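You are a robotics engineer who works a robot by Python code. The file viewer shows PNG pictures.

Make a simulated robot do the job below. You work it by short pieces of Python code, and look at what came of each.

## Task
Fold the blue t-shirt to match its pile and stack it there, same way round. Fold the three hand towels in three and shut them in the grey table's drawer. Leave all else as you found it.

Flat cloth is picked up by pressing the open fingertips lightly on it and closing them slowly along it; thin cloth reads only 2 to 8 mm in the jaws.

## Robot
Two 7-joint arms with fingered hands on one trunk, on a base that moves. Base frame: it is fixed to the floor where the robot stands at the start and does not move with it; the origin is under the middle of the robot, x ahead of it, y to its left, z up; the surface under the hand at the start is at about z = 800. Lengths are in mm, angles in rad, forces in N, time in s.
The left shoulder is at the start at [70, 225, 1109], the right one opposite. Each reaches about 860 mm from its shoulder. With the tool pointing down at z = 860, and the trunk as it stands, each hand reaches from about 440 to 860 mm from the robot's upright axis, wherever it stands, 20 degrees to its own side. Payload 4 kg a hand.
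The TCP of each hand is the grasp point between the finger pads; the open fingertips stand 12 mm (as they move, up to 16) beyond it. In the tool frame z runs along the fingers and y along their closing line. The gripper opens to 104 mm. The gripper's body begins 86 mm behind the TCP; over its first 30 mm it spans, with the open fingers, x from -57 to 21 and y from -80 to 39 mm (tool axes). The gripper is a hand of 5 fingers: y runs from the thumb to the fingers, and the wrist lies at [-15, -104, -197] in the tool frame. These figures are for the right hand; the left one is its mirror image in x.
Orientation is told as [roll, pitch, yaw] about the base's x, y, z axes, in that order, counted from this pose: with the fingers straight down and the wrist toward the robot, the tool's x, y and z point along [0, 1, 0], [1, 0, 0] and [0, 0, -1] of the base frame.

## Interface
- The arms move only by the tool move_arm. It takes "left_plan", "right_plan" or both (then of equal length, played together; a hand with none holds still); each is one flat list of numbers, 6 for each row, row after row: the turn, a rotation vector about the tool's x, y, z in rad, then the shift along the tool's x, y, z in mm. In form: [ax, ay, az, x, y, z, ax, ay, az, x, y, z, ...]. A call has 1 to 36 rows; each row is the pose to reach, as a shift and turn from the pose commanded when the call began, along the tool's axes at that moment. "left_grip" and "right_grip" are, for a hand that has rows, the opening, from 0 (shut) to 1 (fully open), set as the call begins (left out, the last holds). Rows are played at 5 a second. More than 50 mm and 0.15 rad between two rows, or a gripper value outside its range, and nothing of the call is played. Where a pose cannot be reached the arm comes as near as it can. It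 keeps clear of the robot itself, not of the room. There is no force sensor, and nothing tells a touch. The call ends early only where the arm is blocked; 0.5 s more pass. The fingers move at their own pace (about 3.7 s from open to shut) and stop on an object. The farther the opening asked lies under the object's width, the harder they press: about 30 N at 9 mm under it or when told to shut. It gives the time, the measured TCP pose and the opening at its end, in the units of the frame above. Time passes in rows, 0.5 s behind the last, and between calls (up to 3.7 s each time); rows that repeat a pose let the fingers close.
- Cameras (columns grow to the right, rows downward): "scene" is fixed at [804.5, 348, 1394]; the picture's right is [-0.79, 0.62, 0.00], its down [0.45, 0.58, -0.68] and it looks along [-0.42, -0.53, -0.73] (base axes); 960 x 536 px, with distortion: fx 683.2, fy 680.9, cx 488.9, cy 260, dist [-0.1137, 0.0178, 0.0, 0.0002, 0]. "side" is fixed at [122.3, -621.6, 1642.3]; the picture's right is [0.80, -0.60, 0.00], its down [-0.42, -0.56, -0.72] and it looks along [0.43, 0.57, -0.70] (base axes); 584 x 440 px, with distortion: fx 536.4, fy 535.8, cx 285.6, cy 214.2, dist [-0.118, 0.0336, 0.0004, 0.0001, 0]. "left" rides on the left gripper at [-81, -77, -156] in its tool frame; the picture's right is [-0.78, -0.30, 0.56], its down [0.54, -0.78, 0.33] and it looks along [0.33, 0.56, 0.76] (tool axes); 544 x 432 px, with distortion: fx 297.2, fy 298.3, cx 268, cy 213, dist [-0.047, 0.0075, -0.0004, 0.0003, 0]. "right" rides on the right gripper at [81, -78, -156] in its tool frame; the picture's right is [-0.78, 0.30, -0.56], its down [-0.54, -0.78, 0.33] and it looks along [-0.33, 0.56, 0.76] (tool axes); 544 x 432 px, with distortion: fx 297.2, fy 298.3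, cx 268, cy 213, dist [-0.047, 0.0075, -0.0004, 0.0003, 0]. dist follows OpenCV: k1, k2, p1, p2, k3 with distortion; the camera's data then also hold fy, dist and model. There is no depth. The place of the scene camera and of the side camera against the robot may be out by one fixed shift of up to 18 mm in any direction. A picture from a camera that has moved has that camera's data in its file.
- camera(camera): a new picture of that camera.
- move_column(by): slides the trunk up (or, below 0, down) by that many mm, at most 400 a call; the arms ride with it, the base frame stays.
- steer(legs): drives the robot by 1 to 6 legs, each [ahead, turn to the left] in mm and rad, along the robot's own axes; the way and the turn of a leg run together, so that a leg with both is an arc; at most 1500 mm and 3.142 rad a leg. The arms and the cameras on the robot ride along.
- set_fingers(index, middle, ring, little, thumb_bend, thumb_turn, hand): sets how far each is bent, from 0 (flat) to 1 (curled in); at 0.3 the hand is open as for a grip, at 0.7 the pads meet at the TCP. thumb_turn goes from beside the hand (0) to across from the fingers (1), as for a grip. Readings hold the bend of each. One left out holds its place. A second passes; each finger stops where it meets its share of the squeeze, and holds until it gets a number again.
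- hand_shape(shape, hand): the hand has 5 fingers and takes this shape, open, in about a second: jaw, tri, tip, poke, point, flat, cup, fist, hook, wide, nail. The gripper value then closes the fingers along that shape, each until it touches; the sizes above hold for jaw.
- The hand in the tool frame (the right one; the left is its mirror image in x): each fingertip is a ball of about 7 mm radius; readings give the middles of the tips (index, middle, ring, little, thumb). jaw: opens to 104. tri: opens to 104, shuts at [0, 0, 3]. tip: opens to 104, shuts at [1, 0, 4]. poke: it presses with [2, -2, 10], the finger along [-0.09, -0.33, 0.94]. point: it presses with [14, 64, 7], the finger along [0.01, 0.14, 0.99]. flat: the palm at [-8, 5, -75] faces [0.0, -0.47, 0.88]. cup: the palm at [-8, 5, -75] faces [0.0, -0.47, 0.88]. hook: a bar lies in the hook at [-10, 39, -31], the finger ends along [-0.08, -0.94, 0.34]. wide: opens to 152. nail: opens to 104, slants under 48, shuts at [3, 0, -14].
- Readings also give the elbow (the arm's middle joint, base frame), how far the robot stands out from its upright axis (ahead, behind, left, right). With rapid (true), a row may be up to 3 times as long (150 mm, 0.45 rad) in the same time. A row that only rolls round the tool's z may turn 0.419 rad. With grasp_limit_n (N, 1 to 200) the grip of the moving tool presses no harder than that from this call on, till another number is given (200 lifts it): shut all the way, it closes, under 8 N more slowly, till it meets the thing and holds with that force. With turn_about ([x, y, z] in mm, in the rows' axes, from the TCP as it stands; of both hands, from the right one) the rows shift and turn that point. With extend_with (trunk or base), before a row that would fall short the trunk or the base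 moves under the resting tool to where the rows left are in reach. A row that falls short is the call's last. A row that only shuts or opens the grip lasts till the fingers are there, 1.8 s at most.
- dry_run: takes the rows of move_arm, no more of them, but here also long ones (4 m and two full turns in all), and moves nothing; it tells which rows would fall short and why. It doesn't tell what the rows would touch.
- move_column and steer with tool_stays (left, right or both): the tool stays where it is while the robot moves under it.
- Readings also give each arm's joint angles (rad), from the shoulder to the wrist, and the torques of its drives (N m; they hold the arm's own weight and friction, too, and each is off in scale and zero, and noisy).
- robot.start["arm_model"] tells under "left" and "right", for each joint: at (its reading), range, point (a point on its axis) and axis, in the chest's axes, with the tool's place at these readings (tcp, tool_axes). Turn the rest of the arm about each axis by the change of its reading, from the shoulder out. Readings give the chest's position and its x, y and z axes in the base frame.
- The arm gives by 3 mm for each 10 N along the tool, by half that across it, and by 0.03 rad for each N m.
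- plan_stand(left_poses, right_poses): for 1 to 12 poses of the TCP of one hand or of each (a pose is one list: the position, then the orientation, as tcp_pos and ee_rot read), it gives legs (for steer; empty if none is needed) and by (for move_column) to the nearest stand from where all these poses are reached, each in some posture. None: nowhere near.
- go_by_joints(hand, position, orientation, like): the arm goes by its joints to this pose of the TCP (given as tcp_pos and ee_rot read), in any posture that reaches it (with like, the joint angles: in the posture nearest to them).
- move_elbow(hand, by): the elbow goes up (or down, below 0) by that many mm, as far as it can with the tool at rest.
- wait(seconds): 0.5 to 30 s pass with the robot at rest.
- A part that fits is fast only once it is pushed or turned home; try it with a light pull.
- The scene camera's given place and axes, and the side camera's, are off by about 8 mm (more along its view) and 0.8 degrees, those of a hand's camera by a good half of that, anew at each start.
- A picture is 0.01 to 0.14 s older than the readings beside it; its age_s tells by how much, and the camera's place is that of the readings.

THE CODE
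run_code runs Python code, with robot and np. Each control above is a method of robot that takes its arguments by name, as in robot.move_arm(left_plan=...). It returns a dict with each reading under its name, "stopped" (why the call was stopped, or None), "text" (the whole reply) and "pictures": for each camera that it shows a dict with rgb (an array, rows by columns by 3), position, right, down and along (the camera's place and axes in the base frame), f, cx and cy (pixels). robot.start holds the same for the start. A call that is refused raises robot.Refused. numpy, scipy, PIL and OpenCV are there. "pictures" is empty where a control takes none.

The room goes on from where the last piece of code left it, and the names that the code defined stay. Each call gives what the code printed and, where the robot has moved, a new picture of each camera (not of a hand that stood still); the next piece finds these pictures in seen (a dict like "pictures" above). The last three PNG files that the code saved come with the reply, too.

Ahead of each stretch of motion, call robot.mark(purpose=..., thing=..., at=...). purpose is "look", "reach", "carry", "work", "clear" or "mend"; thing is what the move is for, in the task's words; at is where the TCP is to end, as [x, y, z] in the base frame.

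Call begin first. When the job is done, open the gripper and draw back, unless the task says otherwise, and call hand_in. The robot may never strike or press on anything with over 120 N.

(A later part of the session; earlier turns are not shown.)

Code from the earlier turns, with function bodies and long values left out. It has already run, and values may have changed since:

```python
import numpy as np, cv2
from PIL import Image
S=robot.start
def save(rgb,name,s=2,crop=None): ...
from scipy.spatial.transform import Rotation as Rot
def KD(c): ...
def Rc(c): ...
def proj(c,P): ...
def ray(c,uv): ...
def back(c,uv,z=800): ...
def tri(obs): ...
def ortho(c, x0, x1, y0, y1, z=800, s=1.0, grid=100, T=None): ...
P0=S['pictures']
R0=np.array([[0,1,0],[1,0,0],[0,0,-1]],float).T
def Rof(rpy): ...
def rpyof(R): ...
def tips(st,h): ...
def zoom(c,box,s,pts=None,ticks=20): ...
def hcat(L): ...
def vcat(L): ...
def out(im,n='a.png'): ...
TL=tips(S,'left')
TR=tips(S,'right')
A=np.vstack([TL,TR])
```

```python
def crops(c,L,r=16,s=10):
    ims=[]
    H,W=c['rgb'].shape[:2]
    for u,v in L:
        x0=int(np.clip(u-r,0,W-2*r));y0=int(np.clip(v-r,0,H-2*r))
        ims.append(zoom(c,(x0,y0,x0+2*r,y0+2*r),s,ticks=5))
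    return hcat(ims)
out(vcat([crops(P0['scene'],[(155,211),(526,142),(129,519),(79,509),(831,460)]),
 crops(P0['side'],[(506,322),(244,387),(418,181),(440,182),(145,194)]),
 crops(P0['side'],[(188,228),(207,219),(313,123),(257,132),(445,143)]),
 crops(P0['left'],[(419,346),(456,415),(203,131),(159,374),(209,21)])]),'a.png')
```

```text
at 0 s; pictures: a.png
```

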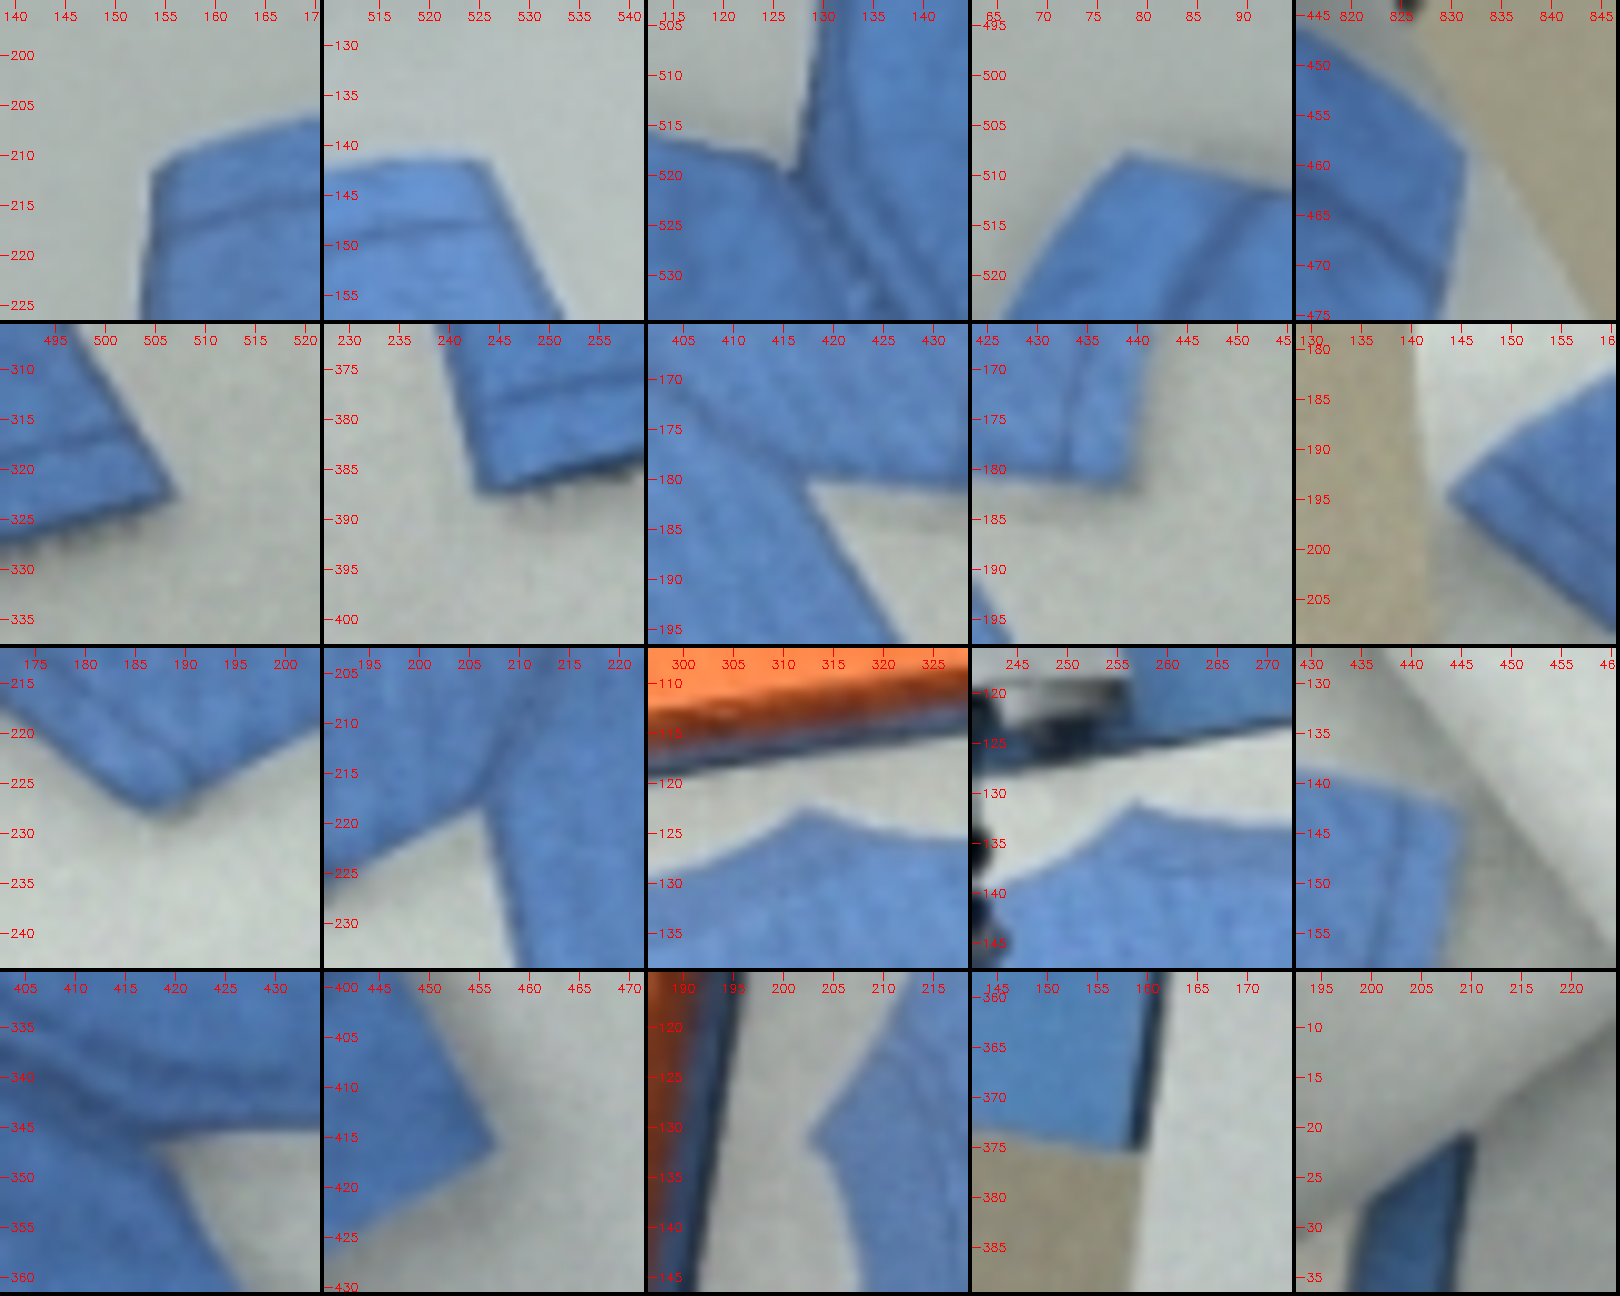

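```python
from scipy.optimize import least_squares
CAL={k:np.zeros(6) for k in P0}
def adj(c,p):
    R=Rc(c); R2=Rot.from_rotvec(p[:3]).as_matrix()@R
    d=dict(c); d['right'],d['down'],d['along']=R2; d['position']=np.array(c['position'])+R.T@p[3:]; return d
known=[(P0['scene'],'scene',TR[0],(302,144.5),1.5),(P0['scene'],'scene',TR[4],(388,102),1.5),(P0['scene'],'scene',TL[0],(594.5,428),1.5),(P0['scene'],'scene',TL[3],(651,461),1.5),
(P0['side'],'side',TL[0],(240.5,145),1),(P0['side'],'side',TL[4],(191.5,164),1),(P0['side'],'side',TR[3],(419,292),1),(P0['side'],'side',TR[2],(411,293),1),
(P0['left'],'left',TL[0],(255.5,197),1.5),(P0['left'],'left',TL[2],(218,219),1.5),(P0['left'],'left',TL[4],(306,372),3),
(P0['right'],'right',TR[0],(281.5,188),1.5),(P0['right'],'right',TR[2],(317,209),1.5),(P0['right'],'right',TR[4],(235,351),3)]
feat={'hemF':[('scene',(153.5,210.5)),('side',(507.3,322.7))],'hemN':[('scene',(526,141.2)),('side',(243,387.8))],
'pitF':[('scene',(127.5,520)),('side',(417,180))],'slF':[('scene',(78,507.5)),('side',(439.3,181.3))],'slNt':[('scene',(831.7,458.5)),('side',(143.3,194.7))],
'slN':[('side',(186.7,228.8)),('left',(457,416))],'pitN':[('side',(206.5,218)),('left',(418,346.5))],'colF':[('side',(312.3,122)),('left',(202.3,131))]}
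obs=[(P0[k],k,n,uv,0.8) for n,L in feat.items() for k,uv in L]
# points on lines (right camera): hem edge and far side edge
lineobs=[(P0['right'],'right','hemF','hemN',(128.5,431)),(P0['right'],'right','hemF','hemN',(310,218)),(P0['right'],'right','hemF','pitF',(200.5,0)),(P0['right'],'right','hemF','pitF',(320,161)),(P0['left'],'left','pitN','hemN',(543,346))]
flat=set(feat)
def solve(verbose=True):
    names=sorted(set(o[2] for o in obs)); cams=['scene','side','left','right']
    x0=[np.zeros(24),[800]]
    for n in names:
        o=[o for o in obs if o[2]==n]
        x0.append(tri([(a[0],a[3]) for a in o])[0] if n not in flat else back(o[0][0],[o[0][3]])[0])
    x0=np.concatenate(x0)
    def res(x):
        C={k:x[6*i:6*i+6] for i,k in enumerate(cams)}; zt=x[24]; Pn={n:x[25+3*i:28+3*i] for i,n in enumerate(names)}
        r=[]
        for c,k,P,uv,s in known: r+=list((proj(adj(c,C[k]),P)[0]-uv)/s)
        for c,k,n,uv,s in obs: r+=list((proj(adj(c,C[k]),Pn[n])[0]-uv)/s)
        for c,k,a,b,uv in lineobs:
            q=back(adj(c,C[k]),[uv],zt+4)[0]; d=(Pn[b]-Pn[a])[:2]; d/=np.linalg.norm(d); e=(q-Pn[a])[:2]; r.append((d[0]*e[1]-d[1]*e[0])/2.5)
        for n in names:
            if n in flat: r.append((Pn[n][2]-zt-4)/2)
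        for k in cams:
            f=k in('scene','side'); r+=list(C[k][:3]/(0.012 if f else 0.007))+list(C[k][3:]/(11 if f else 4))
        r.append((zt-800)/10)
        return np.array(r)
    s=least_squares(res,x0,x_scale='jac'); x=s.x
    for i,k in enumerate(cams): CAL[k]=x[6*i:6*i+6]
    cov=np.linalg.inv(s.jac.T@s.jac)
    Pn={n:x[25+3*i:28+3*i] for i,n in enumerate(names)}
    if verbose:
        print('cost',s.cost,'zt',x[24],'+-',cov[24,24]**.5); 
        for k in cams: print(k,CAL[k].round(4))
        for n in names: print(n,Pn[n].round(1))
        print(s.fun.round(1))
    return x[24],Pn
np.set_printoptions(suppress=True,linewidth=160)
ZT,PN=solve()
```

```text
cost 12.79810656217352 zt 797.8856293363132 +- 1.4260123767850459
scene [ 0.0078  0.0178 -0.0047  1.6713  4.1516 12.4744]
side [ 0.0082  0.0147 -0.0048 -2.3473  3.3245 11.3731]
left [ 0.0052 -0.0036  0.0012 -0.2036 -1.3453  4.0378]
right [ 0.0041 -0.0052 -0.007  -0.9031  5.7649 -1.7706]
colF [882.2 301.7 802.6]
hemF [ 771.4 -414.2  802.2]
hemN [ 311.7 -224.   801.4]
pitF [931.1 -30.6 801.3]
pitN [470.5 160.6 801.9]
slF [966.2 -68.7 802.8]
slN [420.3 160.  801.1]
slNt [390.  315.8 803.2]
[ 0.4 -0.4 -0.5  0.1  1.2  0.  -0.3 -0.3  0.3  0.3  0.9  0.4 -0.2  0.3  0.3 -0.1 -0.5  0.1  0.2 -0.1 -0.1 -0.8 -0.4 -0.  -0.3  0.3  0.   0.2  0.2  0.3  0.1
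 -0.5 -0.2 -0.1 -0.2 -0.   0.  -0.1 -0.2 -0.3 -0.2  0.1 -0.4  0.7 -0.4  0.3 -0.9  0.2  0.1 -0.5  0.1  0.   0.  -0.   0.  -0.1  0.5 -0.2  0.2  0.4  0.6 -1.4
  0.4  0.1  0.5  0.3  0.2 -0.2 -0.3 -0.   0.5 -0.4  0.6  0.7  1.5 -0.4  0.2  0.4  1.1  0.7  1.2 -0.4 -0.2  0.3  1.   0.7 -0.5  0.2 -0.1 -0.3  1.   0.6 -0.7
 -1.  -0.2  1.4 -0.4 -0.2]
at 0 s; pictures: none, as the robot has not moved
```

```python
def cal(pics,k): return adj(pics[k],CAL[k])
sc=cal(P0,'scene'); sd=cal(P0,'side')
e=np.vstack([back(sc,[(879,535),(831,453),(700,253),(611,116)],ZT),back(sd,[(161,398),(139.5,155),(150,280)],ZT)]); print(e)
w=back(sc,[(0,425),(60,185),(110,0)],ZT);print(w)
print(back(sd,[(137,146),(415,103),(170,140)],ZT))
d=np.polyfit(e[:,1],e[:,0],1); print(d,np.degrees(np.arctan(d[0])))
TH=-np.arctan(d[0]); 
RT=Rot.from_euler('z',TH).as_matrix()
def t2b(P): return np.array(P,float)@RT.T
def b2t(P): return np.array(P,float)@RT
print(b2t(e).round(0),b2t(w).round(0))
for n in PN: print(n,b2t(PN[n]).round(0))
def top(c,x0,x1,y0,y1,z=None,s=1.0,grid=100): return ortho(c,x0,x1,y0,y1,z=ZT+3 if z is None else z,s=s,grid=grid,T=t2b)
out(top(sc,100,1100,-1000,700),'a.png'); out(top(sd,100,1100,-500,1200),'b.png')
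out(hcat([top(cal(P0,'right'),100,1100,-900,100,s=0.9),top(cal(P0,'left'),100,1100,200,1200,s=0.9)]),'c.png')
```

```text
[[ 414.99001931  387.34093883  797.88562934]
 [ 381.57810404  311.77374832  797.88562934]
 [ 283.18977704   61.93285973  797.88562934]
 [ 174.92297722 -196.76439436  797.88562934]
 [ 191.40659414 -156.51020345  797.88562934]
 [ 451.35617283  464.02626131  797.88562934]
 [ 292.04333717   82.27302318  797.88562934]]
[[ 1012.29337928  -210.57416459   797.88562934]
 [  862.62757447  -561.00297251   797.88562934]
 [  646.70710307 -1096.40287898   797.88562934]]
[[ 462.51927574  502.81602507  797.88562934]
 [1174.80893909  204.17373329  797.88562934]
 [ 542.85994084  471.89241888  797.88562934]]
[  0.41325812 256.45841161] 22.453258453764473
[[ 236.  516.  798.]
 [ 234.  434.  798.]
 [ 238.  165.  798.]
 [ 237. -115.  798.]
 [ 237.  -72.  798.]
 [ 240.  601.  798.]
 [ 238.  188.  798.]] [[1016.  192.  798.]
 [1011. -189.  798.]
 [1016. -766.  798.]]
colF [700. 616. 803.]
hemF [871. -88. 802.]
hemN [374. -88. 801.]
pitF [872. 327. 801.]
pitN [374. 328. 802.]
slF [919. 306. 803.]
slN [327. 308. 801.]
slNt [240. 441. 803.]
at 0 s; pictures: a.png, b.png, c.png
```

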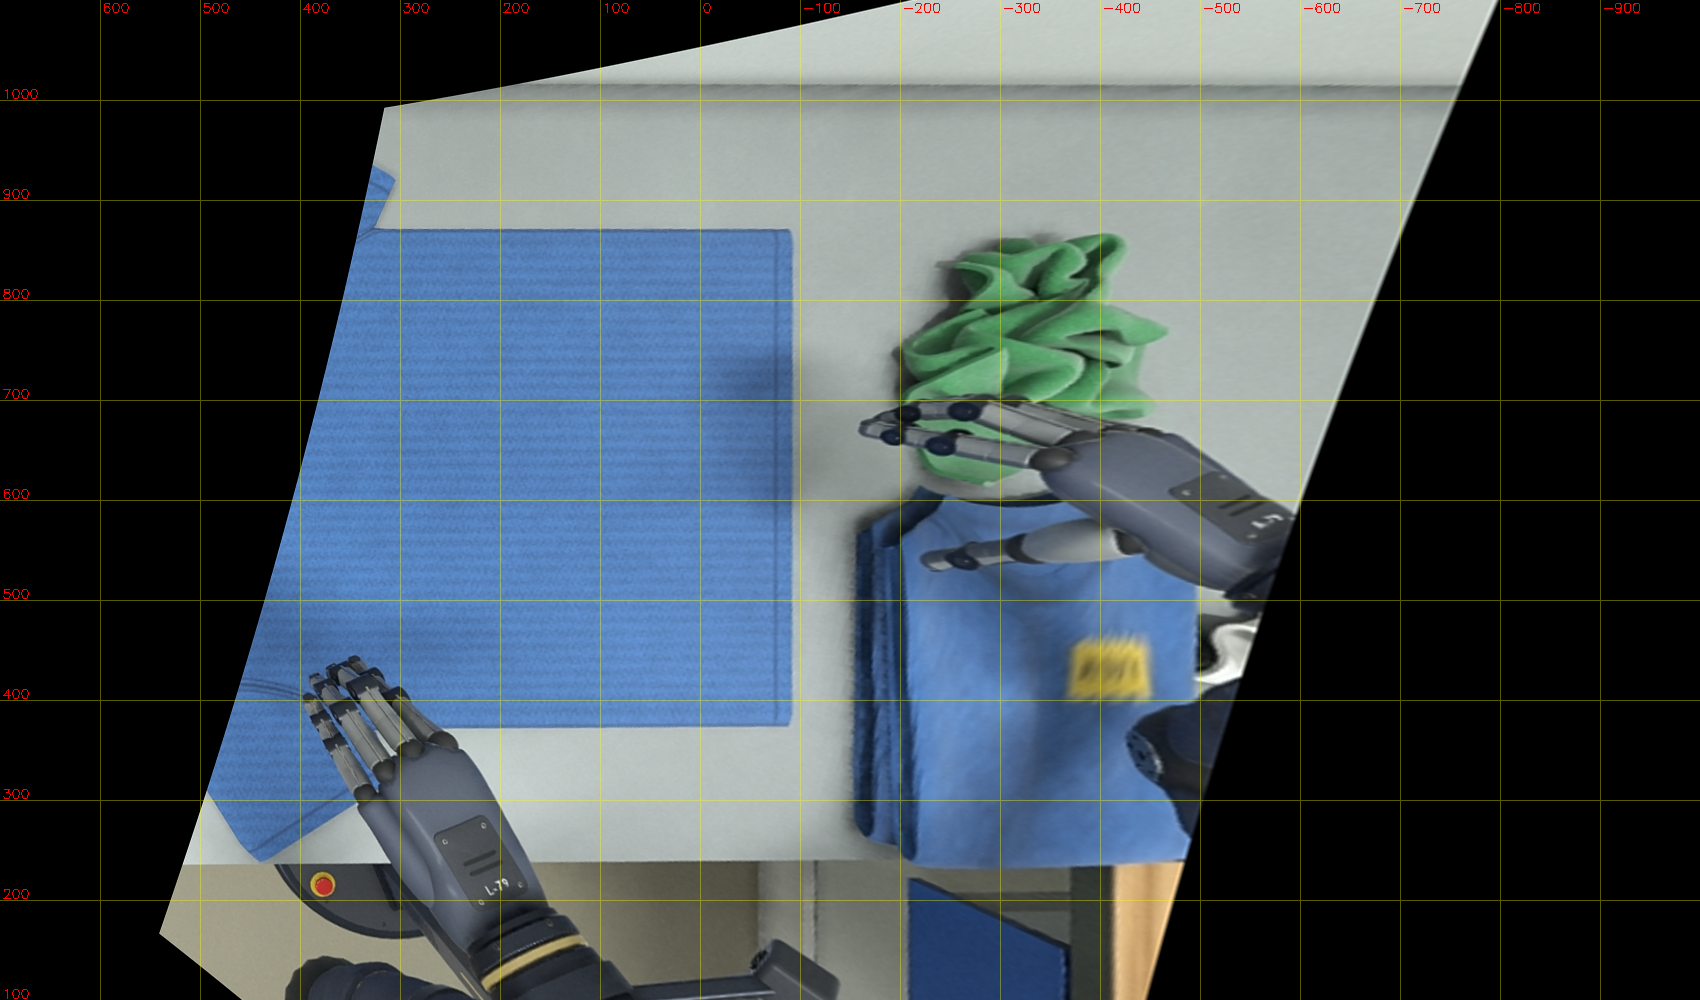

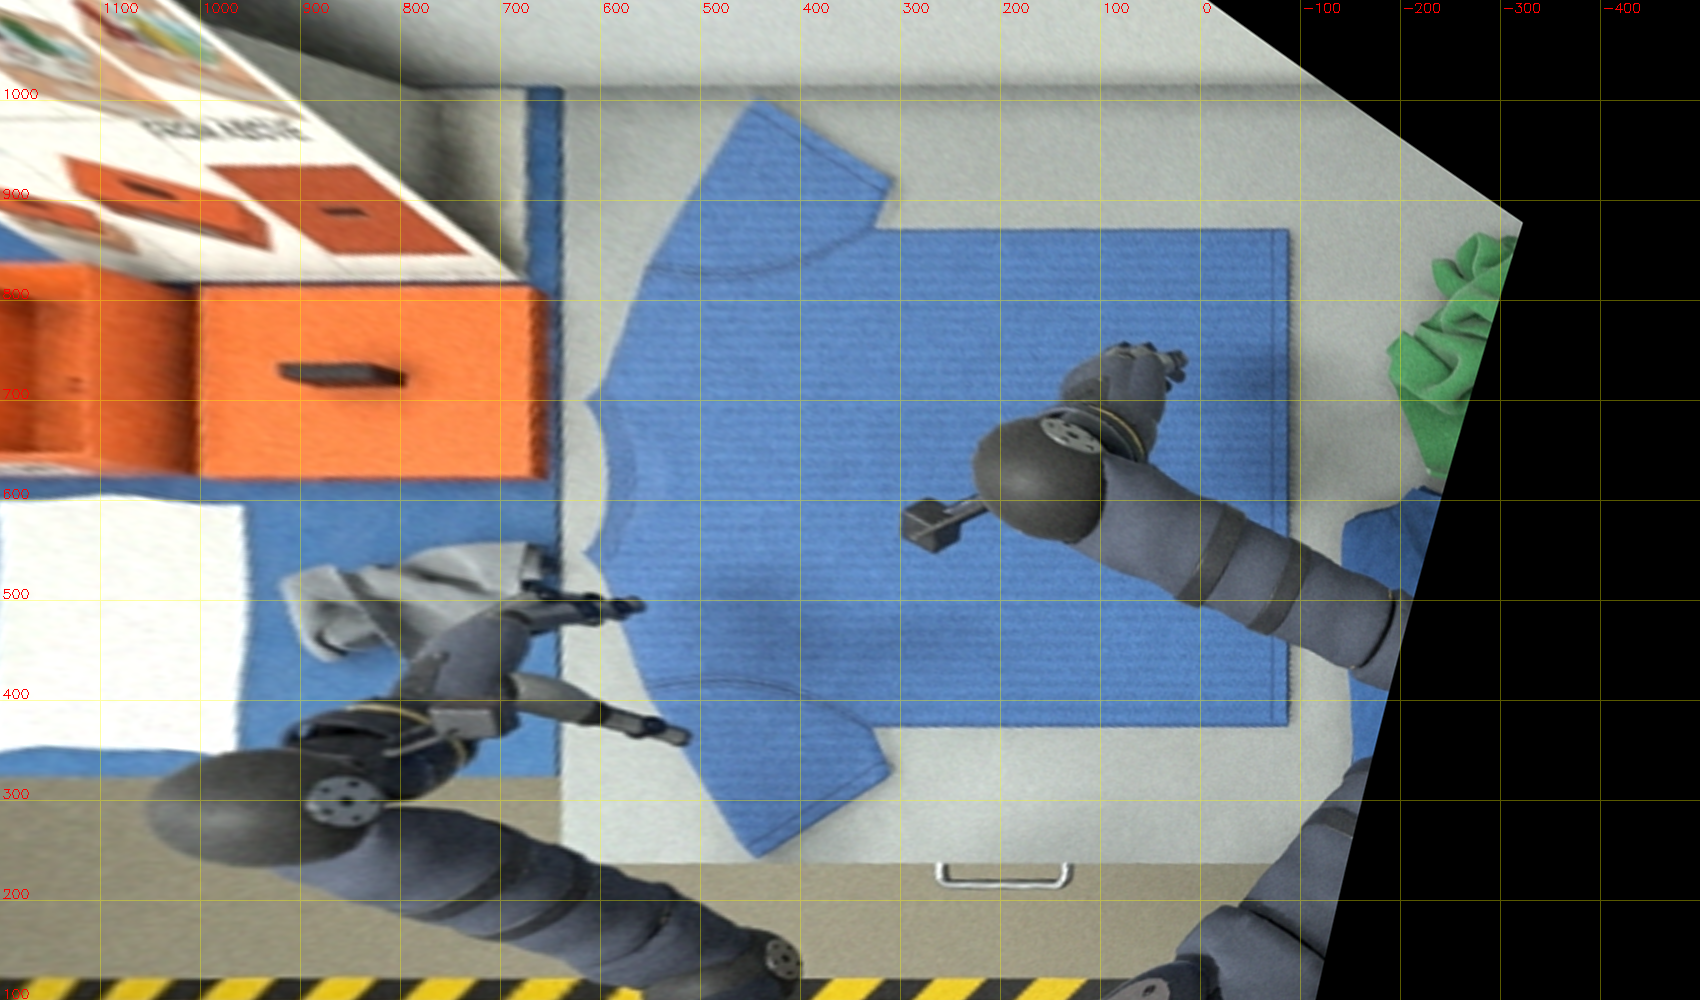

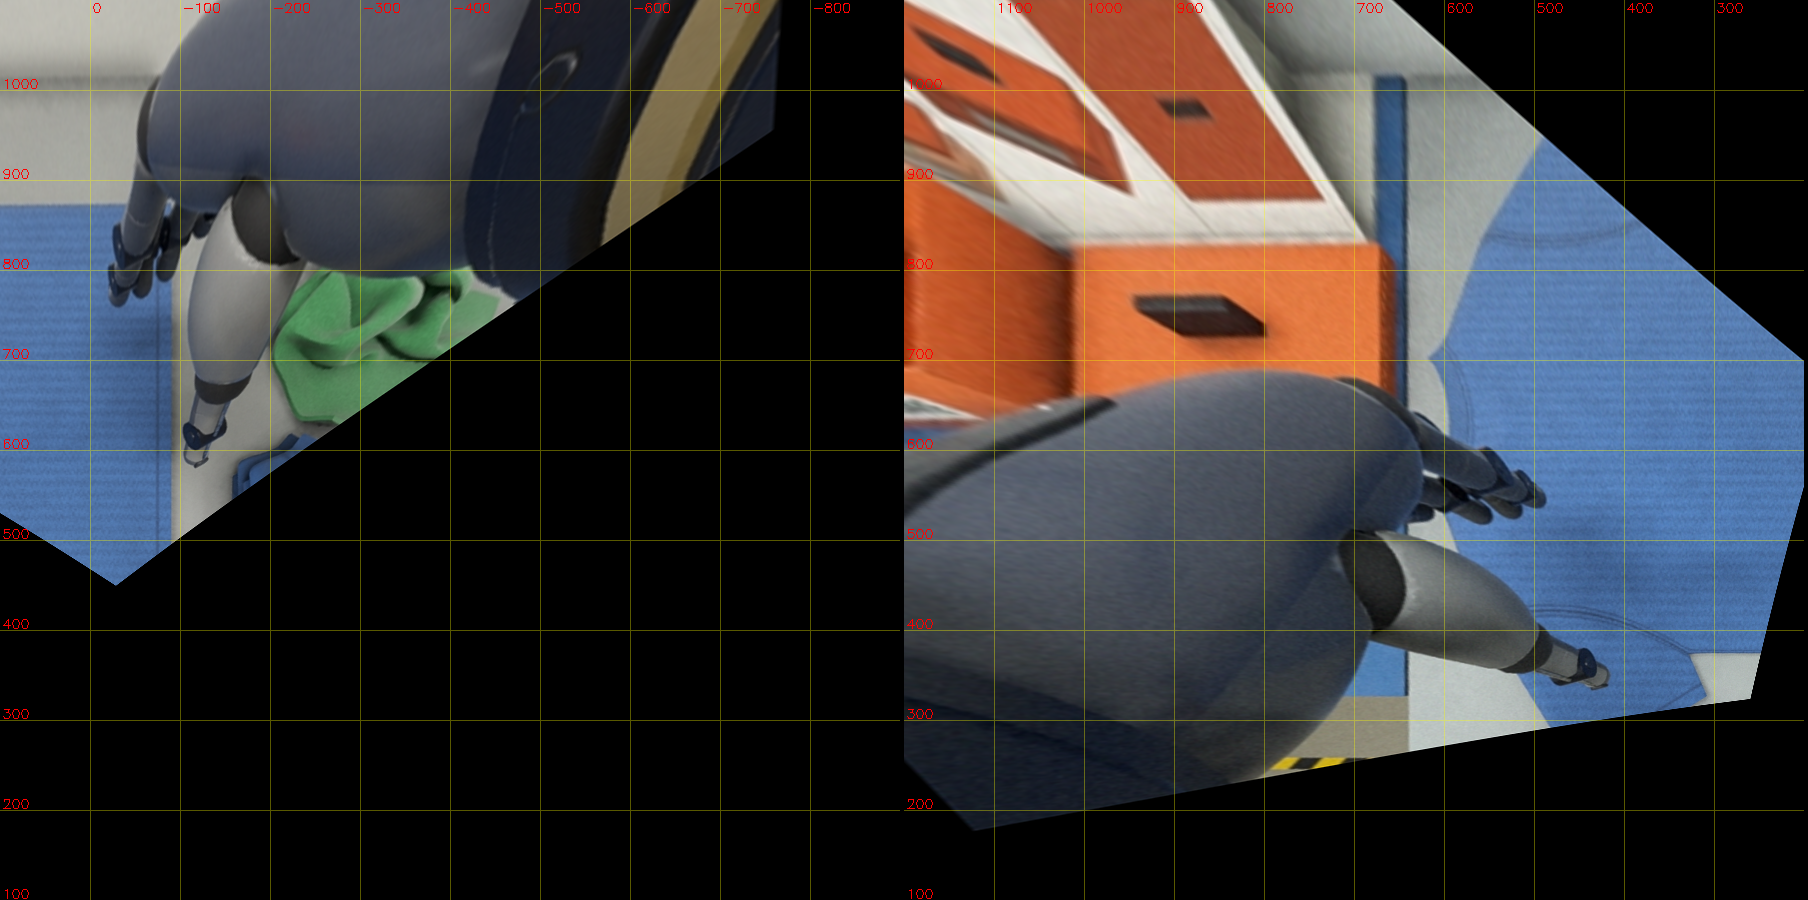

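```python
AM=S['arm_model']
def rod(a,t):
    K=np.array([[0,-a[2],a[1]],[a[2],0,-a[0]],[-a[1],a[0],0]]); return np.eye(3)+np.sin(t)*K+(1-np.cos(t))*K@K
ARM={}
for h in AM:
    m=AM[h]; ax=np.array(m['axis']); ax/=np.linalg.norm(ax,axis=1,keepdims=True)
    U,_,V=np.linalg.svd(np.array(m['tool_axes']).T)
    ARM[h]=dict(at=np.array(m['at']),ax=ax,pt=np.array(m['point']),lo=np.array(m['range'])[:,0],hi=np.array(m['range'])[:,1],tcp=np.array(m['tcp']),R=U@V)
def fk(h,q):
    m=ARM[h]; R=np.eye(3); t=np.zeros(3); pts=[];axs=[]
    for i in range(7):
        pts.append(R@m['pt'][i]+t); axs.append(R@m['ax'][i])
        r=rod(m['ax'][i],q[i]-m['at'][i]); t=t+R@(m['pt'][i]-r@m['pt'][i]); R=R@r
    return R@m['tcp']+t,R@m['R'],np.array(pts),np.array(axs)
def ik(h,p,R,q0=None,it=60,marg=0.02):
    m=ARM[h]; q=(m['at'] if q0 is None else np.array(q0)).copy(); lo=m['lo']+marg; hi=m['hi']-marg; q=np.clip(q,lo,hi)
    for k in range(it):
        P,Rr,pts,axs=fk(h,q); e=np.r_[p-P,200*Rot.from_matrix(R@Rr.T).as_rotvec()]
        if np.linalg.norm(e)<0.3: break
        J=np.vstack([np.cross(axs,P-pts).T,200*axs.T]); w=np.ones(7)
        for _ in range(3):
            Jw=J*w; dq=w*(Jw.T@np.linalg.solve(Jw@Jw.T+150*np.eye(6),e))
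            bad=((q<=lo+1e-6)&(dq<0))|((q>=hi-1e-6)&(dq>0))
            if not bad.any(): break
            w[bad]=0
        dq*=min(1,0.3/max(1e-9,abs(dq).max())); q=np.clip(q+dq,lo,hi)
    return q,np.linalg.norm(e),pts
def Rz(a): return Rot.from_euler('z',a).as_matrix()
def RD(yaw=0,pitch=0,roll=0): # degrees, table frame; pitch>0: fingers point ahead
    return Rof(np.radians([roll,-pitch,yaw]))
def reach(h,p,R,stand,zc=1109,q0=None):
    Rb=Rz(np.radians(stand[2])); pc=Rb.T@(np.array(p,float)-[stand[0],stand[1],zc]); q,e,pts=ik(h,pc,Rb.T@R,q0)
    return e,q,(pts@Rb.T+[stand[0],stand[1],zc])
for zc in (1060,1109,1160,1220,1280):
  for lat in (240,0,-200):
    ok=[]
    for u in range(200,900,20):
        e,q,pts=reach('left',[u,lat,808],RD(0 if lat>100 else (-25 if lat==0 else -50)),(0,0,0),zc)
        if e<1.5 and pts[3][2]>870: ok.append(u)
    print(zc,lat,ok[:1],ok[-1:],len(ok))
print(b2t(S['left_tcp_pos']),b2t(S['right_tcp_pos']),b2t(sc['position']),b2t(sd['position']))
out(zoom(sc,(560,0,960,536),2.5))
```

```text
1060 240 [720] [800] 5
1060 0 [680] [760] 5
1060 -200 [540] [660] 7
1109 240 [660] [800] 8
1109 0 [620] [760] 8
1109 -200 [480] [640] 9
1160 240 [560] [780] 12
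1160 0 [540] [740] 11
1160 -200 [380] [640] 14
1220 240 [280] [760] 25
1220 0 [200] [740] 28
1220 -200 [200] [620] 22
1280 240 [200] [740] 28
1280 0 [200] [700] 26
1280 -200 [200] [580] 20
[417.80138783 388.74059516 927.3       ] [608.60273181 -47.56222071 915.        ] [ 607.54042893  624.11038385 1382.02028777] [ 349.63343922 -521.53358961 1631.98417098]
at 0 s; pictures: a.png
```

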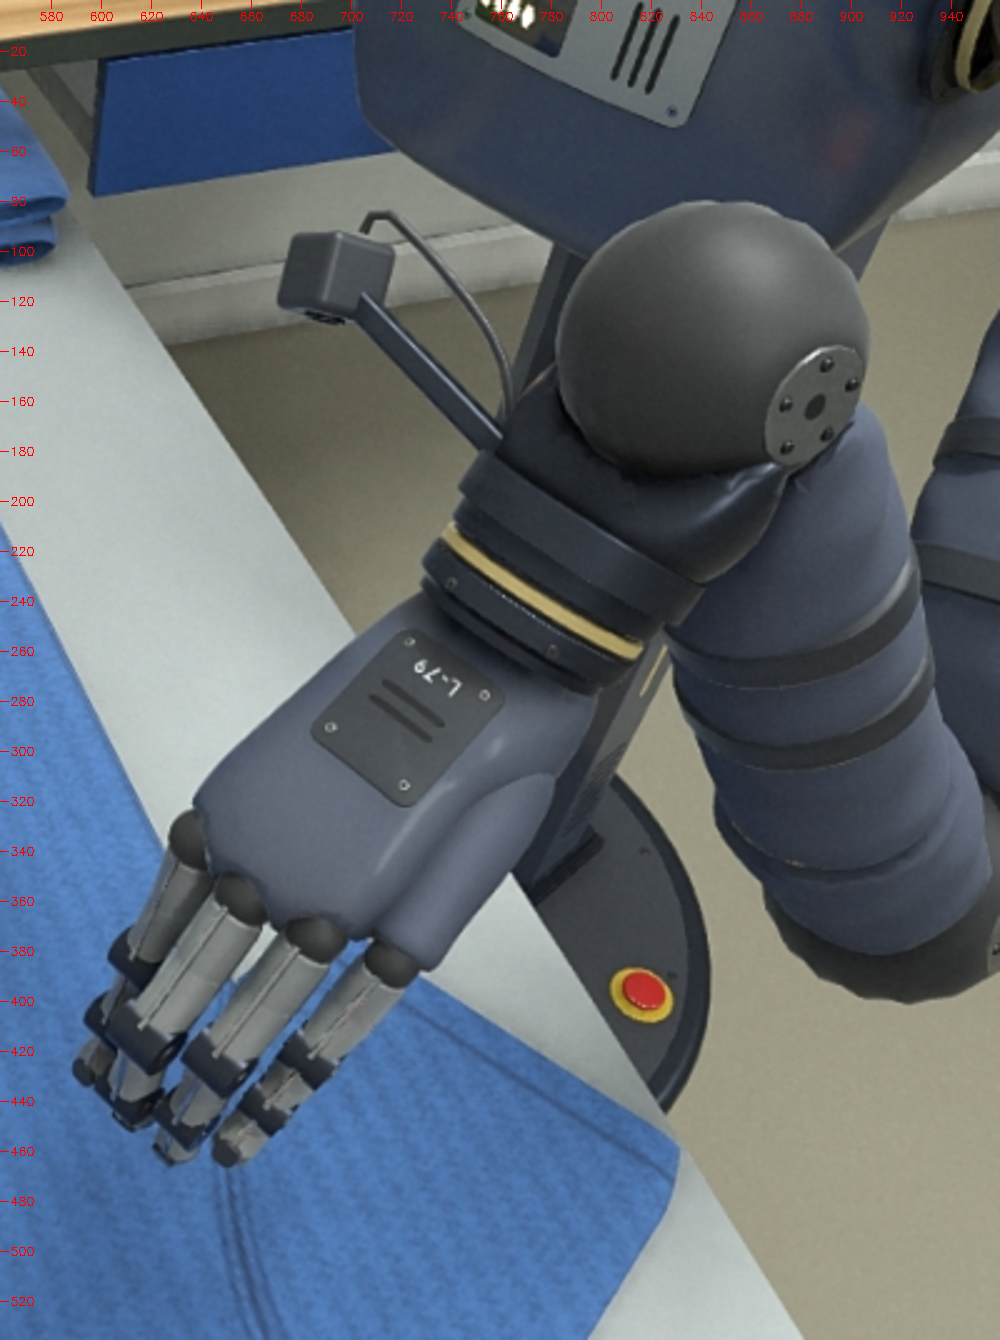

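```python
def camtool(h):
    c=cal(P0,h); R=Rof(S[h+'_ee_rot']); p=np.array(S[h+'_tcp_pos'])
    return R.T@(c['position']-p),Rc(c)@R
def fakecam(h,p,R):  # table-frame pose -> camera
    t,Rt=camtool(h); c=dict(P0[h]); Rb=RT@R; c['position']=t2b(p)+Rb@t; c['right'],c['down'],c['along']=Rt@Rb.T
    im=np.full((432,544,3),255,np.uint8)
    poly=np.array([(272,185),(300,160),(355,143),(430,170),(520,250),(544,245),(544,432),(465,432),(445,380),(400,340),(380,290),(310,335),(280,355),(230,368),(220,345),(280,290),(310,240),(340,220),(290,210)],np.int32)
    if h=='left': poly[:,0]=536-poly[:,0]
    cv2.fillPoly(im,[poly],(90,90,90)); c['rgb']=im; return c
base=top(sc,0,1100,-1100,300,s=0.45)
L=[]
for p,R in [((450,-230,1120),RD(-45,20)),((450,-280,1150),RD(-70,10)),((400,-330,1150),RD(-60,20)),((400,-300,1150),RD(-80,25)),((480,-330,1150),RD(-60,0,-15)),((420,-380,1130),RD(-45,15))]:
    m=top(fakecam('right',p,R),0,1100,-1100,300,s=0.45,grid=0)
    L.append((0.5*base+0.5*m).astype(np.uint8)); e,q,pts=reach('right',p,R,(0,0,22.45),1240); print(round(e,1),q.round(2),pts[3].round())
out(vcat([hcat(L[:3]),hcat(L[3:])]))
```

```text
40.2 [ 2.62  1.02 -2.55  2.49  1.33 -1.99  2.38] [ 353. -395. 1390.]
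0.0 [-0.04  2.04  0.23  2.45  1.52 -1.98  2.46] [ 285. -441. 1394.]
51.5 [ 0.36  2.06 -0.15  2.49  1.41 -1.99  2.16] [ 230. -465. 1390.]
75.4 [ 2.66  0.72 -2.55  2.49  1.92 -1.99  2.98] [ 352. -323. 1460.]
0.1 [ 0.16  1.92  0.01  2.19  1.44 -1.99  1.84] [ 270. -467. 1354.]
36.2 [-1.13  1.07  1.65  2.49  0.98 -1.96  1.28] [ 146. -507. 1182.]
at 0 s; pictures: a.png
```

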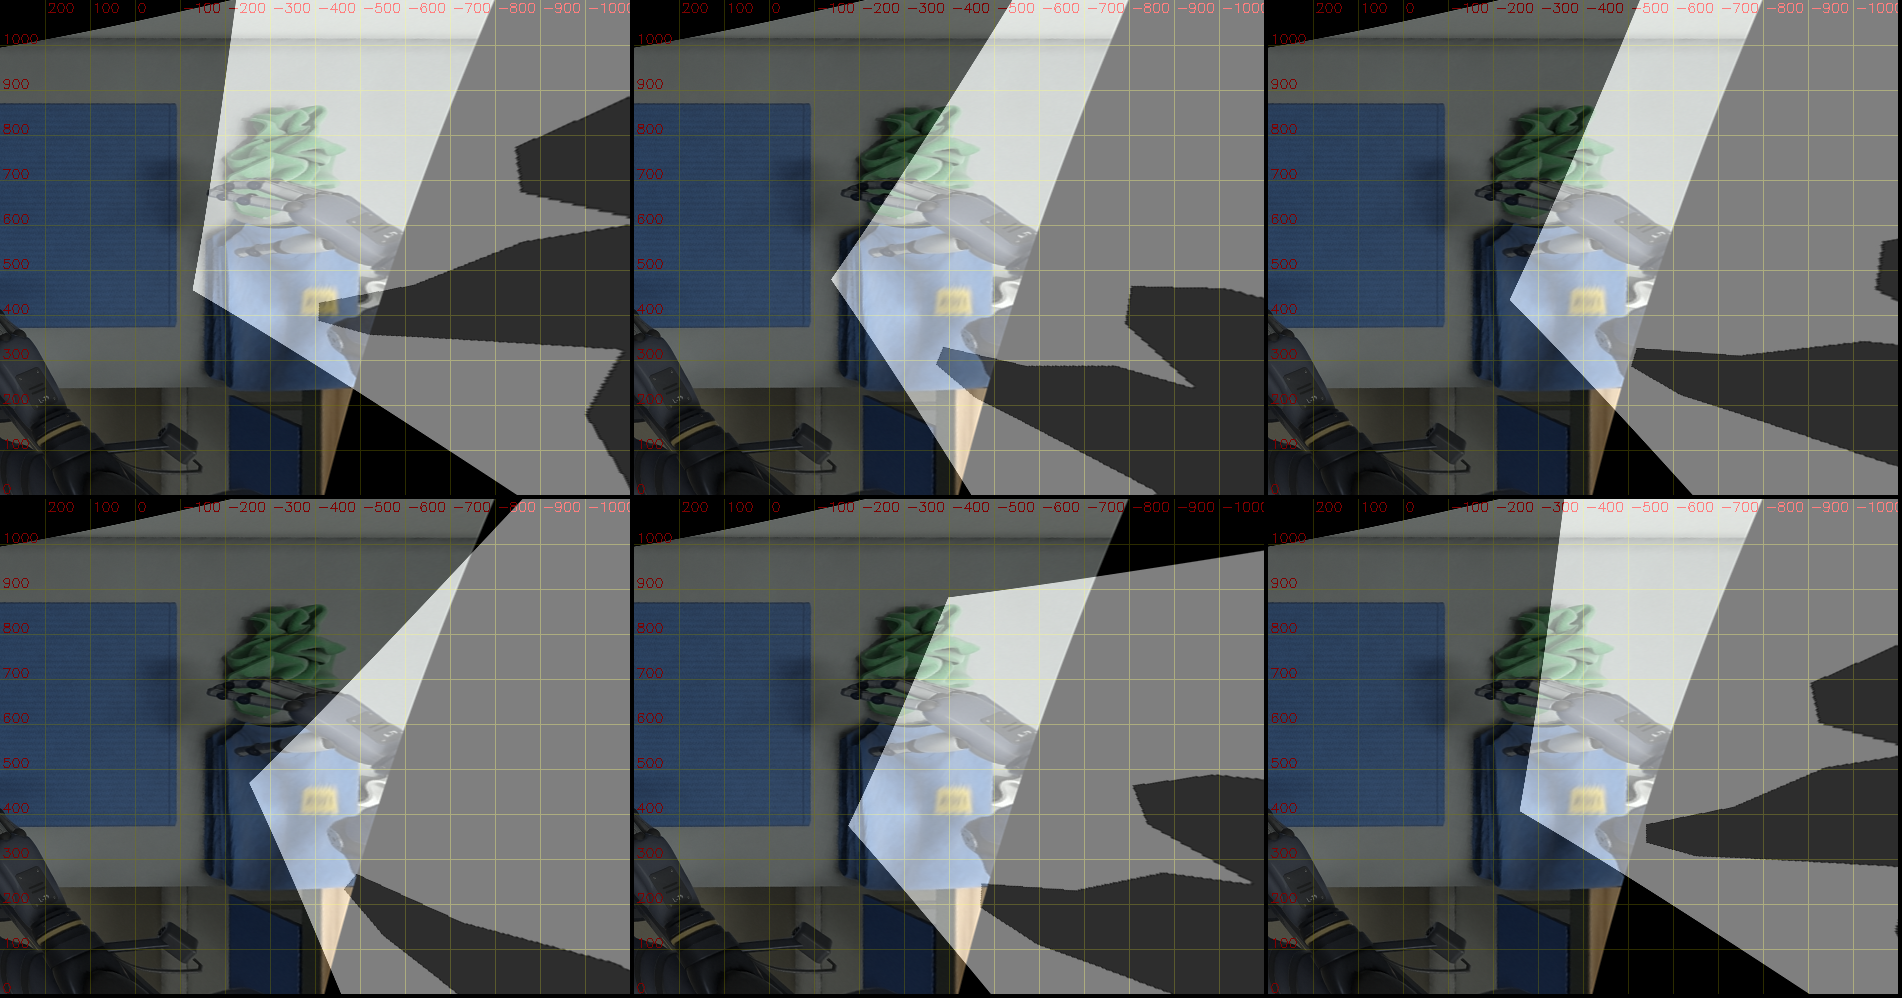

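```python
from scipy.interpolate import PchipInterpolator
import json
ST=dict(S); CMD={}
def sync(st,hs=('left','right')):
    for h in hs: CMD[h]=(np.array(st[h+'_tcp_pos'],float),Rof(st[h+'_ee_rot']))
sync(S)
def par(p,R):
    r=np.degrees(rpyof(RT.T@R)); return np.r_[b2t(p),r[2],-r[1],r[0]]
def cur(h): return par(*CMD[h])
def meas(h,st=None):
    st=st or ST; return par(np.array(st[h+'_tcp_pos']),Rof(st[h+'_ee_rot']))
def pose(w): return t2b(w[:3]),RT@RD(*w[3:6])
def stand(st=None):
    x,y,a=(st or ST)['robot x, y, heading']; p=b2t([x,y,0]); return np.array([p[0],p[1],np.degrees(a-TH)])
def fill(w,prev):
    w=list(w)+[None]*(6-len(w)); return np.array([prev[i] if w[i] is None else w[i] for i in range(6)],float)
def path(W,step=40,astep=0.125,smooth=True,start=None):
    # W: {hand:[waypoints]} equal counts -> {hand: array of poses}
    A={}
    for h,L in W.items():
        a=[cur(h) if start is None else np.array(start[h],float)]
        for w in L: a.append(fill(w,a[-1]))
        A[h]=np.array(a)
    n=len(next(iter(A.values()))); steps=np.broadcast_to(step,(n-1,)).astype(float)
    def cost(a,b,s): return max(np.linalg.norm(a[:3]-b[:3])/s,Rot.from_matrix(RD(*a[3:]).T@RD(*b[3:])).magnitude()/astep,1e-3)
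    t=np.r_[0,np.cumsum([max(cost(A[h][i],A[h][i+1],steps[i]) for h in A) for i in range(n-1)])]
    tt=np.unique(np.r_[np.linspace(0,t[-1],300),t])
    D={h:(PchipInterpolator(t,A[h])(tt) if smooth and n>2 else np.stack([np.interp(tt,t,A[h][:,j]) for j in range(6)],1)) for h in A}
    sg=np.clip(np.searchsorted(t,tt[1:])-1,0,n-2)
    c=np.r_[0,np.cumsum([max(cost(D[h][i],D[h][i+1],steps[sg[i]]) for h in A) for i in range(len(tt)-1)])]
    N=max(1,int(np.ceil(c[-1]-0.3))); 
    if c[-1]/N>1.1: N+=1
    cc=np.linspace(0,c[-1],N+1)[1:]
    return {h:np.stack([np.interp(cc,c,D[h][:,j]) for j in range(6)],1) for h in A}
def rows(h,Ps,ref=None):
    p0,Ra=ref or CMD[h]; o=[]
    for w in Ps:
        p,R=pose(w); o+=list(Rot.from_matrix(Ra.T@R).as_rotvec())+list(Ra.T@(p-p0))
    return [float(x) for x in o]
def status(r=None):
    r=r or ST
    for h in ('left','right'): print(h,meas(h,r).round(1),'gap',r[h+'_finger_gap'],'q',np.round(r[h+'_joint angles'],2),'elbow',b2t(r[h+'_elbow']).round())
    print('stand',stand(r).round(1),'chest z',r['chest position'][2],'stopped',r['stopped'],'t',r['clock'])
def play(Pd,gl=None,gr=None,quiet=False,**kw):
    global ST
    N=len(next(iter(Pd.values()))); k=int(np.ceil(N/36)); b=np.linspace(0,N,k+1).astype(int)
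    for i in range(k):
        a={h+'_plan':rows(h,Pd[h][b[i]:b[i+1]]) for h in Pd}
        if i==0:
            if gl is not None: a['left_grip']=float(gl)
            if gr is not None: a['right_grip']=float(gr)
        r=robot.move_arm(**a,**kw); ST=r; bad=bool(r['stopped'])
        for h in Pd:
            CMD[h]=pose(Pd[h][b[i+1]-1])
            if np.linalg.norm(CMD[h][0]-r[h+'_tcp_pos'])>12: bad=True
        if bad:
            print('!!',r['text'][:600]); sync(r,list(Pd)); status(); raise RuntimeError('move fell short')
    if not quiet: status()
    return r
def go(L=None,R=None,step=40,gl=None,gr=None,smooth=True,quiet=False,astep=0.125,**kw):
    W={h:w for h,w in (('left',L),('right',R)) if w is not None}
    return play(path(W,step,astep,smooth),gl,gr,quiet,**kw)
def dry(L=None,R=None,st=None,zc=None,step=48):
    # test at another stand st / chest height zc by shifting the poses
    s0=stand(); z0=ST['chest position'][2]; st=s0 if st is None else np.array(st,float); zc=z0 if zc is None else zc
    a={}
    for h,W in (('left',L),('right',R)):
        if W is None: continue
        o=[];prev=cur(h)
        for w in W:
            w=fill(w,prev);prev=w
            p=Rz(np.radians(s0[2]-st[2]))@(w[:3]-[st[0],st[1],zc])+[s0[0],s0[1],z0]
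            o.append(np.r_[p,w[3]+s0[2]-st[2],w[4:]])
        a[h+'_plan']=rows(h,o)
    r=robot.dry_run(**a); print(r['text'][:900]); return r
def drive(legs,**kw):
    global ST
    ST=robot.steer(legs=[[float(a),float(b)] for a,b in legs],**kw); sync(ST); status(); return ST
def column(by,**kw):
    global ST
    ST=robot.move_column(by=float(by),**kw); sync(ST); status(); return ST
def mark(p,thing,at): robot.mark(purpose=p,thing=thing,at=[float(x) for x in t2b(np.array(at,float)[:3])])
print(cur('left'),cur('right'))
for st in [(0,190,0),(50,190,0)]:
  print(st)
  dry(L=[(400,425,900,0,0,0),(265,425,808),(490,425,1010),(715,425,820),(495,400,812),(315,400,812),(795,420,808),(570,420,1010),(345,420,830)],
    R=[(450,-70,900,0,0,0),(380,-70,808),(490,-70,910),(600,-70,820),(495,-20,812),(315,-20,812),(685,-70,808),(570,-70,910),(460,-70,830)],st=st,zc=1250)
```

```text
[417.80138783 388.74059516 927.3         22.45325845  -0.           0.        ] [608.60273181 -47.56222071 915.          22.45325845  -0.           0.        ]
(0, 190, 0)
left hand would fall short: row 7 (row 7: the arm is stretched; short by 30.0 mm and 0.0 rad; another posture of the arm reaches the last pose; with extend_with the robot looks for a place from which the rows are in reach)
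left fingertips at the last pose, as now bent (base frame): [[405.0, 227.0, 687.0], [406.0, 244.0, 686.0], [406.0, 261.0, 690.0], [403.0, 276.0, 709.0], [288.0, 232.0, 688.0]]
right fingertips at the last pose, as now bent (base frame): [[521.0, -251.0, 687.0], [522.0, -268.0, 686.0], [522.0, -285.0, 690.0], [520.0, -300.0, 709.0], [404.0, -258.0, 688.0]]
(50, 190, 0)
left hand would fall short: row 2, 3 (row 2: joint 4 at its end (1 is at the shoulder); short by 164.0 mm and 0.0 rad; another posture of the arm reaches the last pose; with extend_with the robot looks for a place from which the rows are in reach)
left fingertips at the last pose, as now bent (base frame): [[355.0, 226.0, 687.0], [356.0, 243.0, 686.0], [356.0, 260.0, 690.0], [353.0, 275.0, 709.0], [238.0, 232.0, 688.0]]
right fingertips at the last pose, as now bent (base frame): [[471.0, -252.0, 687.0], [472.0, -269.0, 686.0], [472.0, -286.0, 690.0], [470.0, -301.0, 709.0], [354.0, -258.0, 688.0]]
at 0 s; pictures: scene, side
```

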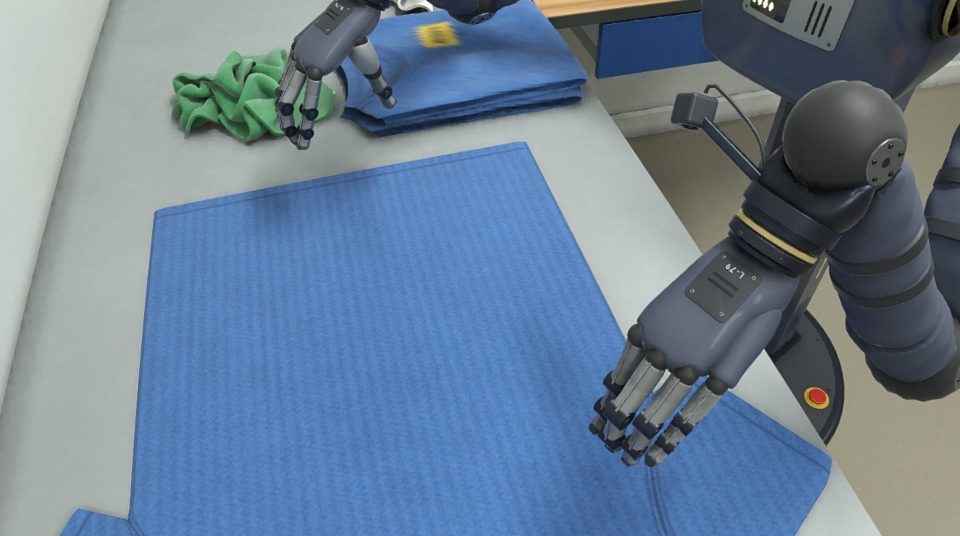

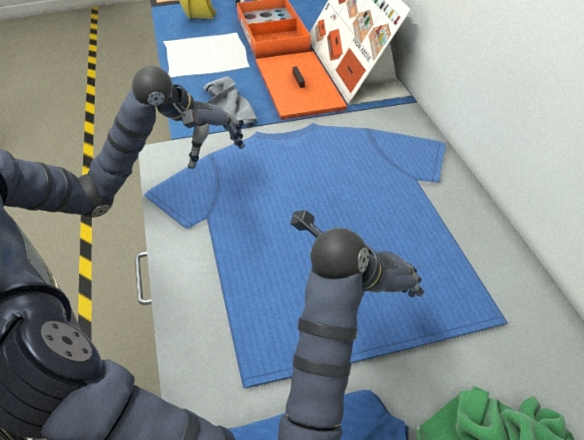

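```python
mark('reach','blue t-shirt',(540,390,1067))
column(140)
drive([[0,np.radians(60)],[192,0],[0,np.radians(-82.6)]])
```

```text
left [ 418.4  389.  1066.8   22.5   -0.1   -0. ] gap 103.7 q [ 0.66  0.27 -0.22  2.07  0.3  -2.01  0.35] elbow [ 141.  394. 1010.]
right [ 609.1  -47.1 1054.1   22.5   -0.1   -0. ] gap 103.5 q [ 0.66  0.71 -0.32  2.02  0.69 -1.72  0.53] elbow [ 389. -311. 1062.]
stand [ 1.9  2.1 22.6] chest z 1249.9 stopped None t 2.3
left [ 564.8  378.4 1067.4   -1.2   -0.1    0. ] gap 103.7 q [ 0.66  0.27 -0.22  2.07  0.3  -2.01  0.36] elbow [ 313.  493. 1010.]
right [ 565.   -97.1 1054.6   -1.2   -0.     0. ] gap 103.7 q [ 0.66  0.71 -0.32  2.02  0.69 -1.72  0.53] elbow [ 259. -251. 1062.]
stand [ 25.6 191.2  -1.1] chest z 1249.9 stopped None t 10.1
at 10 s; pictures: scene, right, left, side
```

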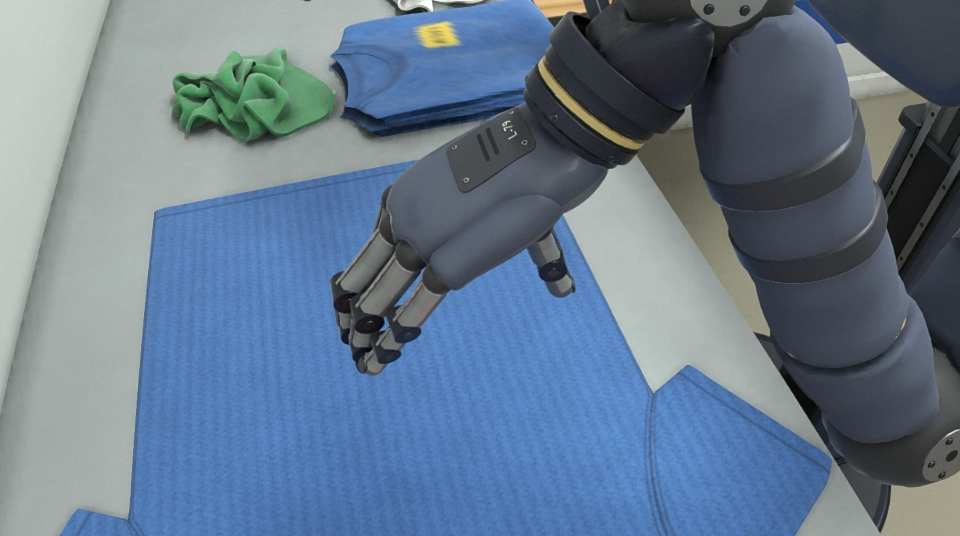

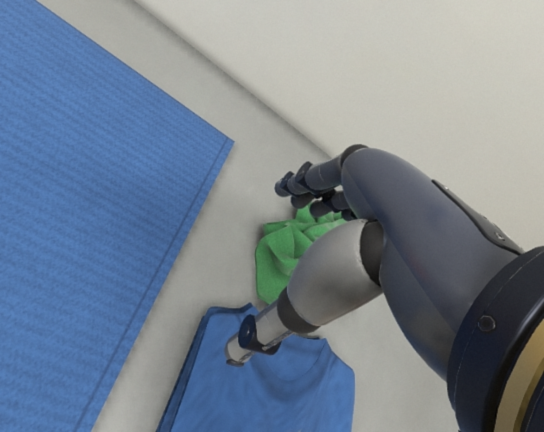

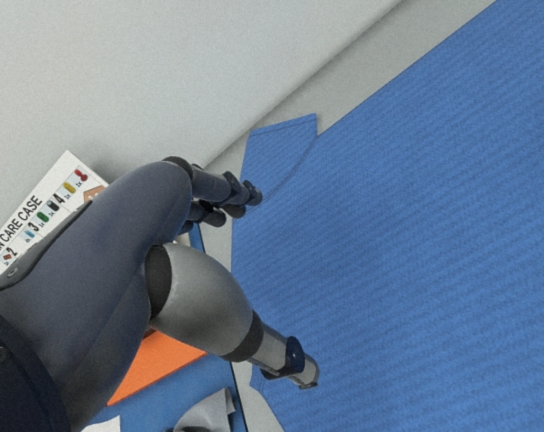

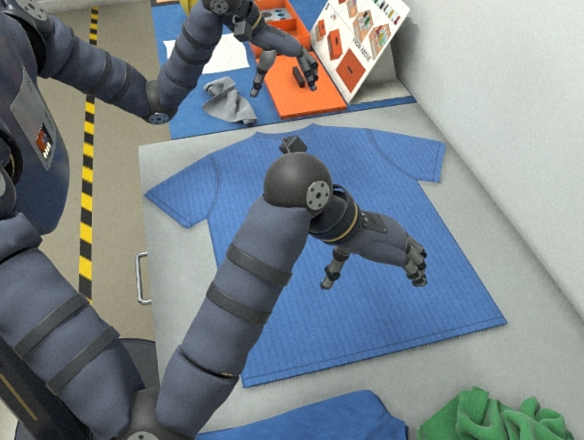

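```python
P1=dict(seen); S1=dict(ST)
sc=cal(P1,'scene'); sd=cal(P1,'side'); rc=cal(P1,'right'); lc=cal(P1,'left')
pts=np.array(list(PN.values()))
A=np.vstack([tips(ST,'left'),tips(ST,'right'),pts])
out(vcat([zoom(sc,(310,0,600,150),6),zoom(cal(P0,'scene'),(310,0,600,150),6)]),'a.png')
out(hcat([zoom(rc,(140,120,400,432),4,A),zoom(lc,(220,80,360,420),3.5,A)]),'b.png')
out(hcat([zoom(sd,(190,200,450,440),4,A),zoom(sc,(320,230,600,400),3,A)]),'c.png')
```

```text
at 10 s; pictures: a.png, b.png, c.png
```

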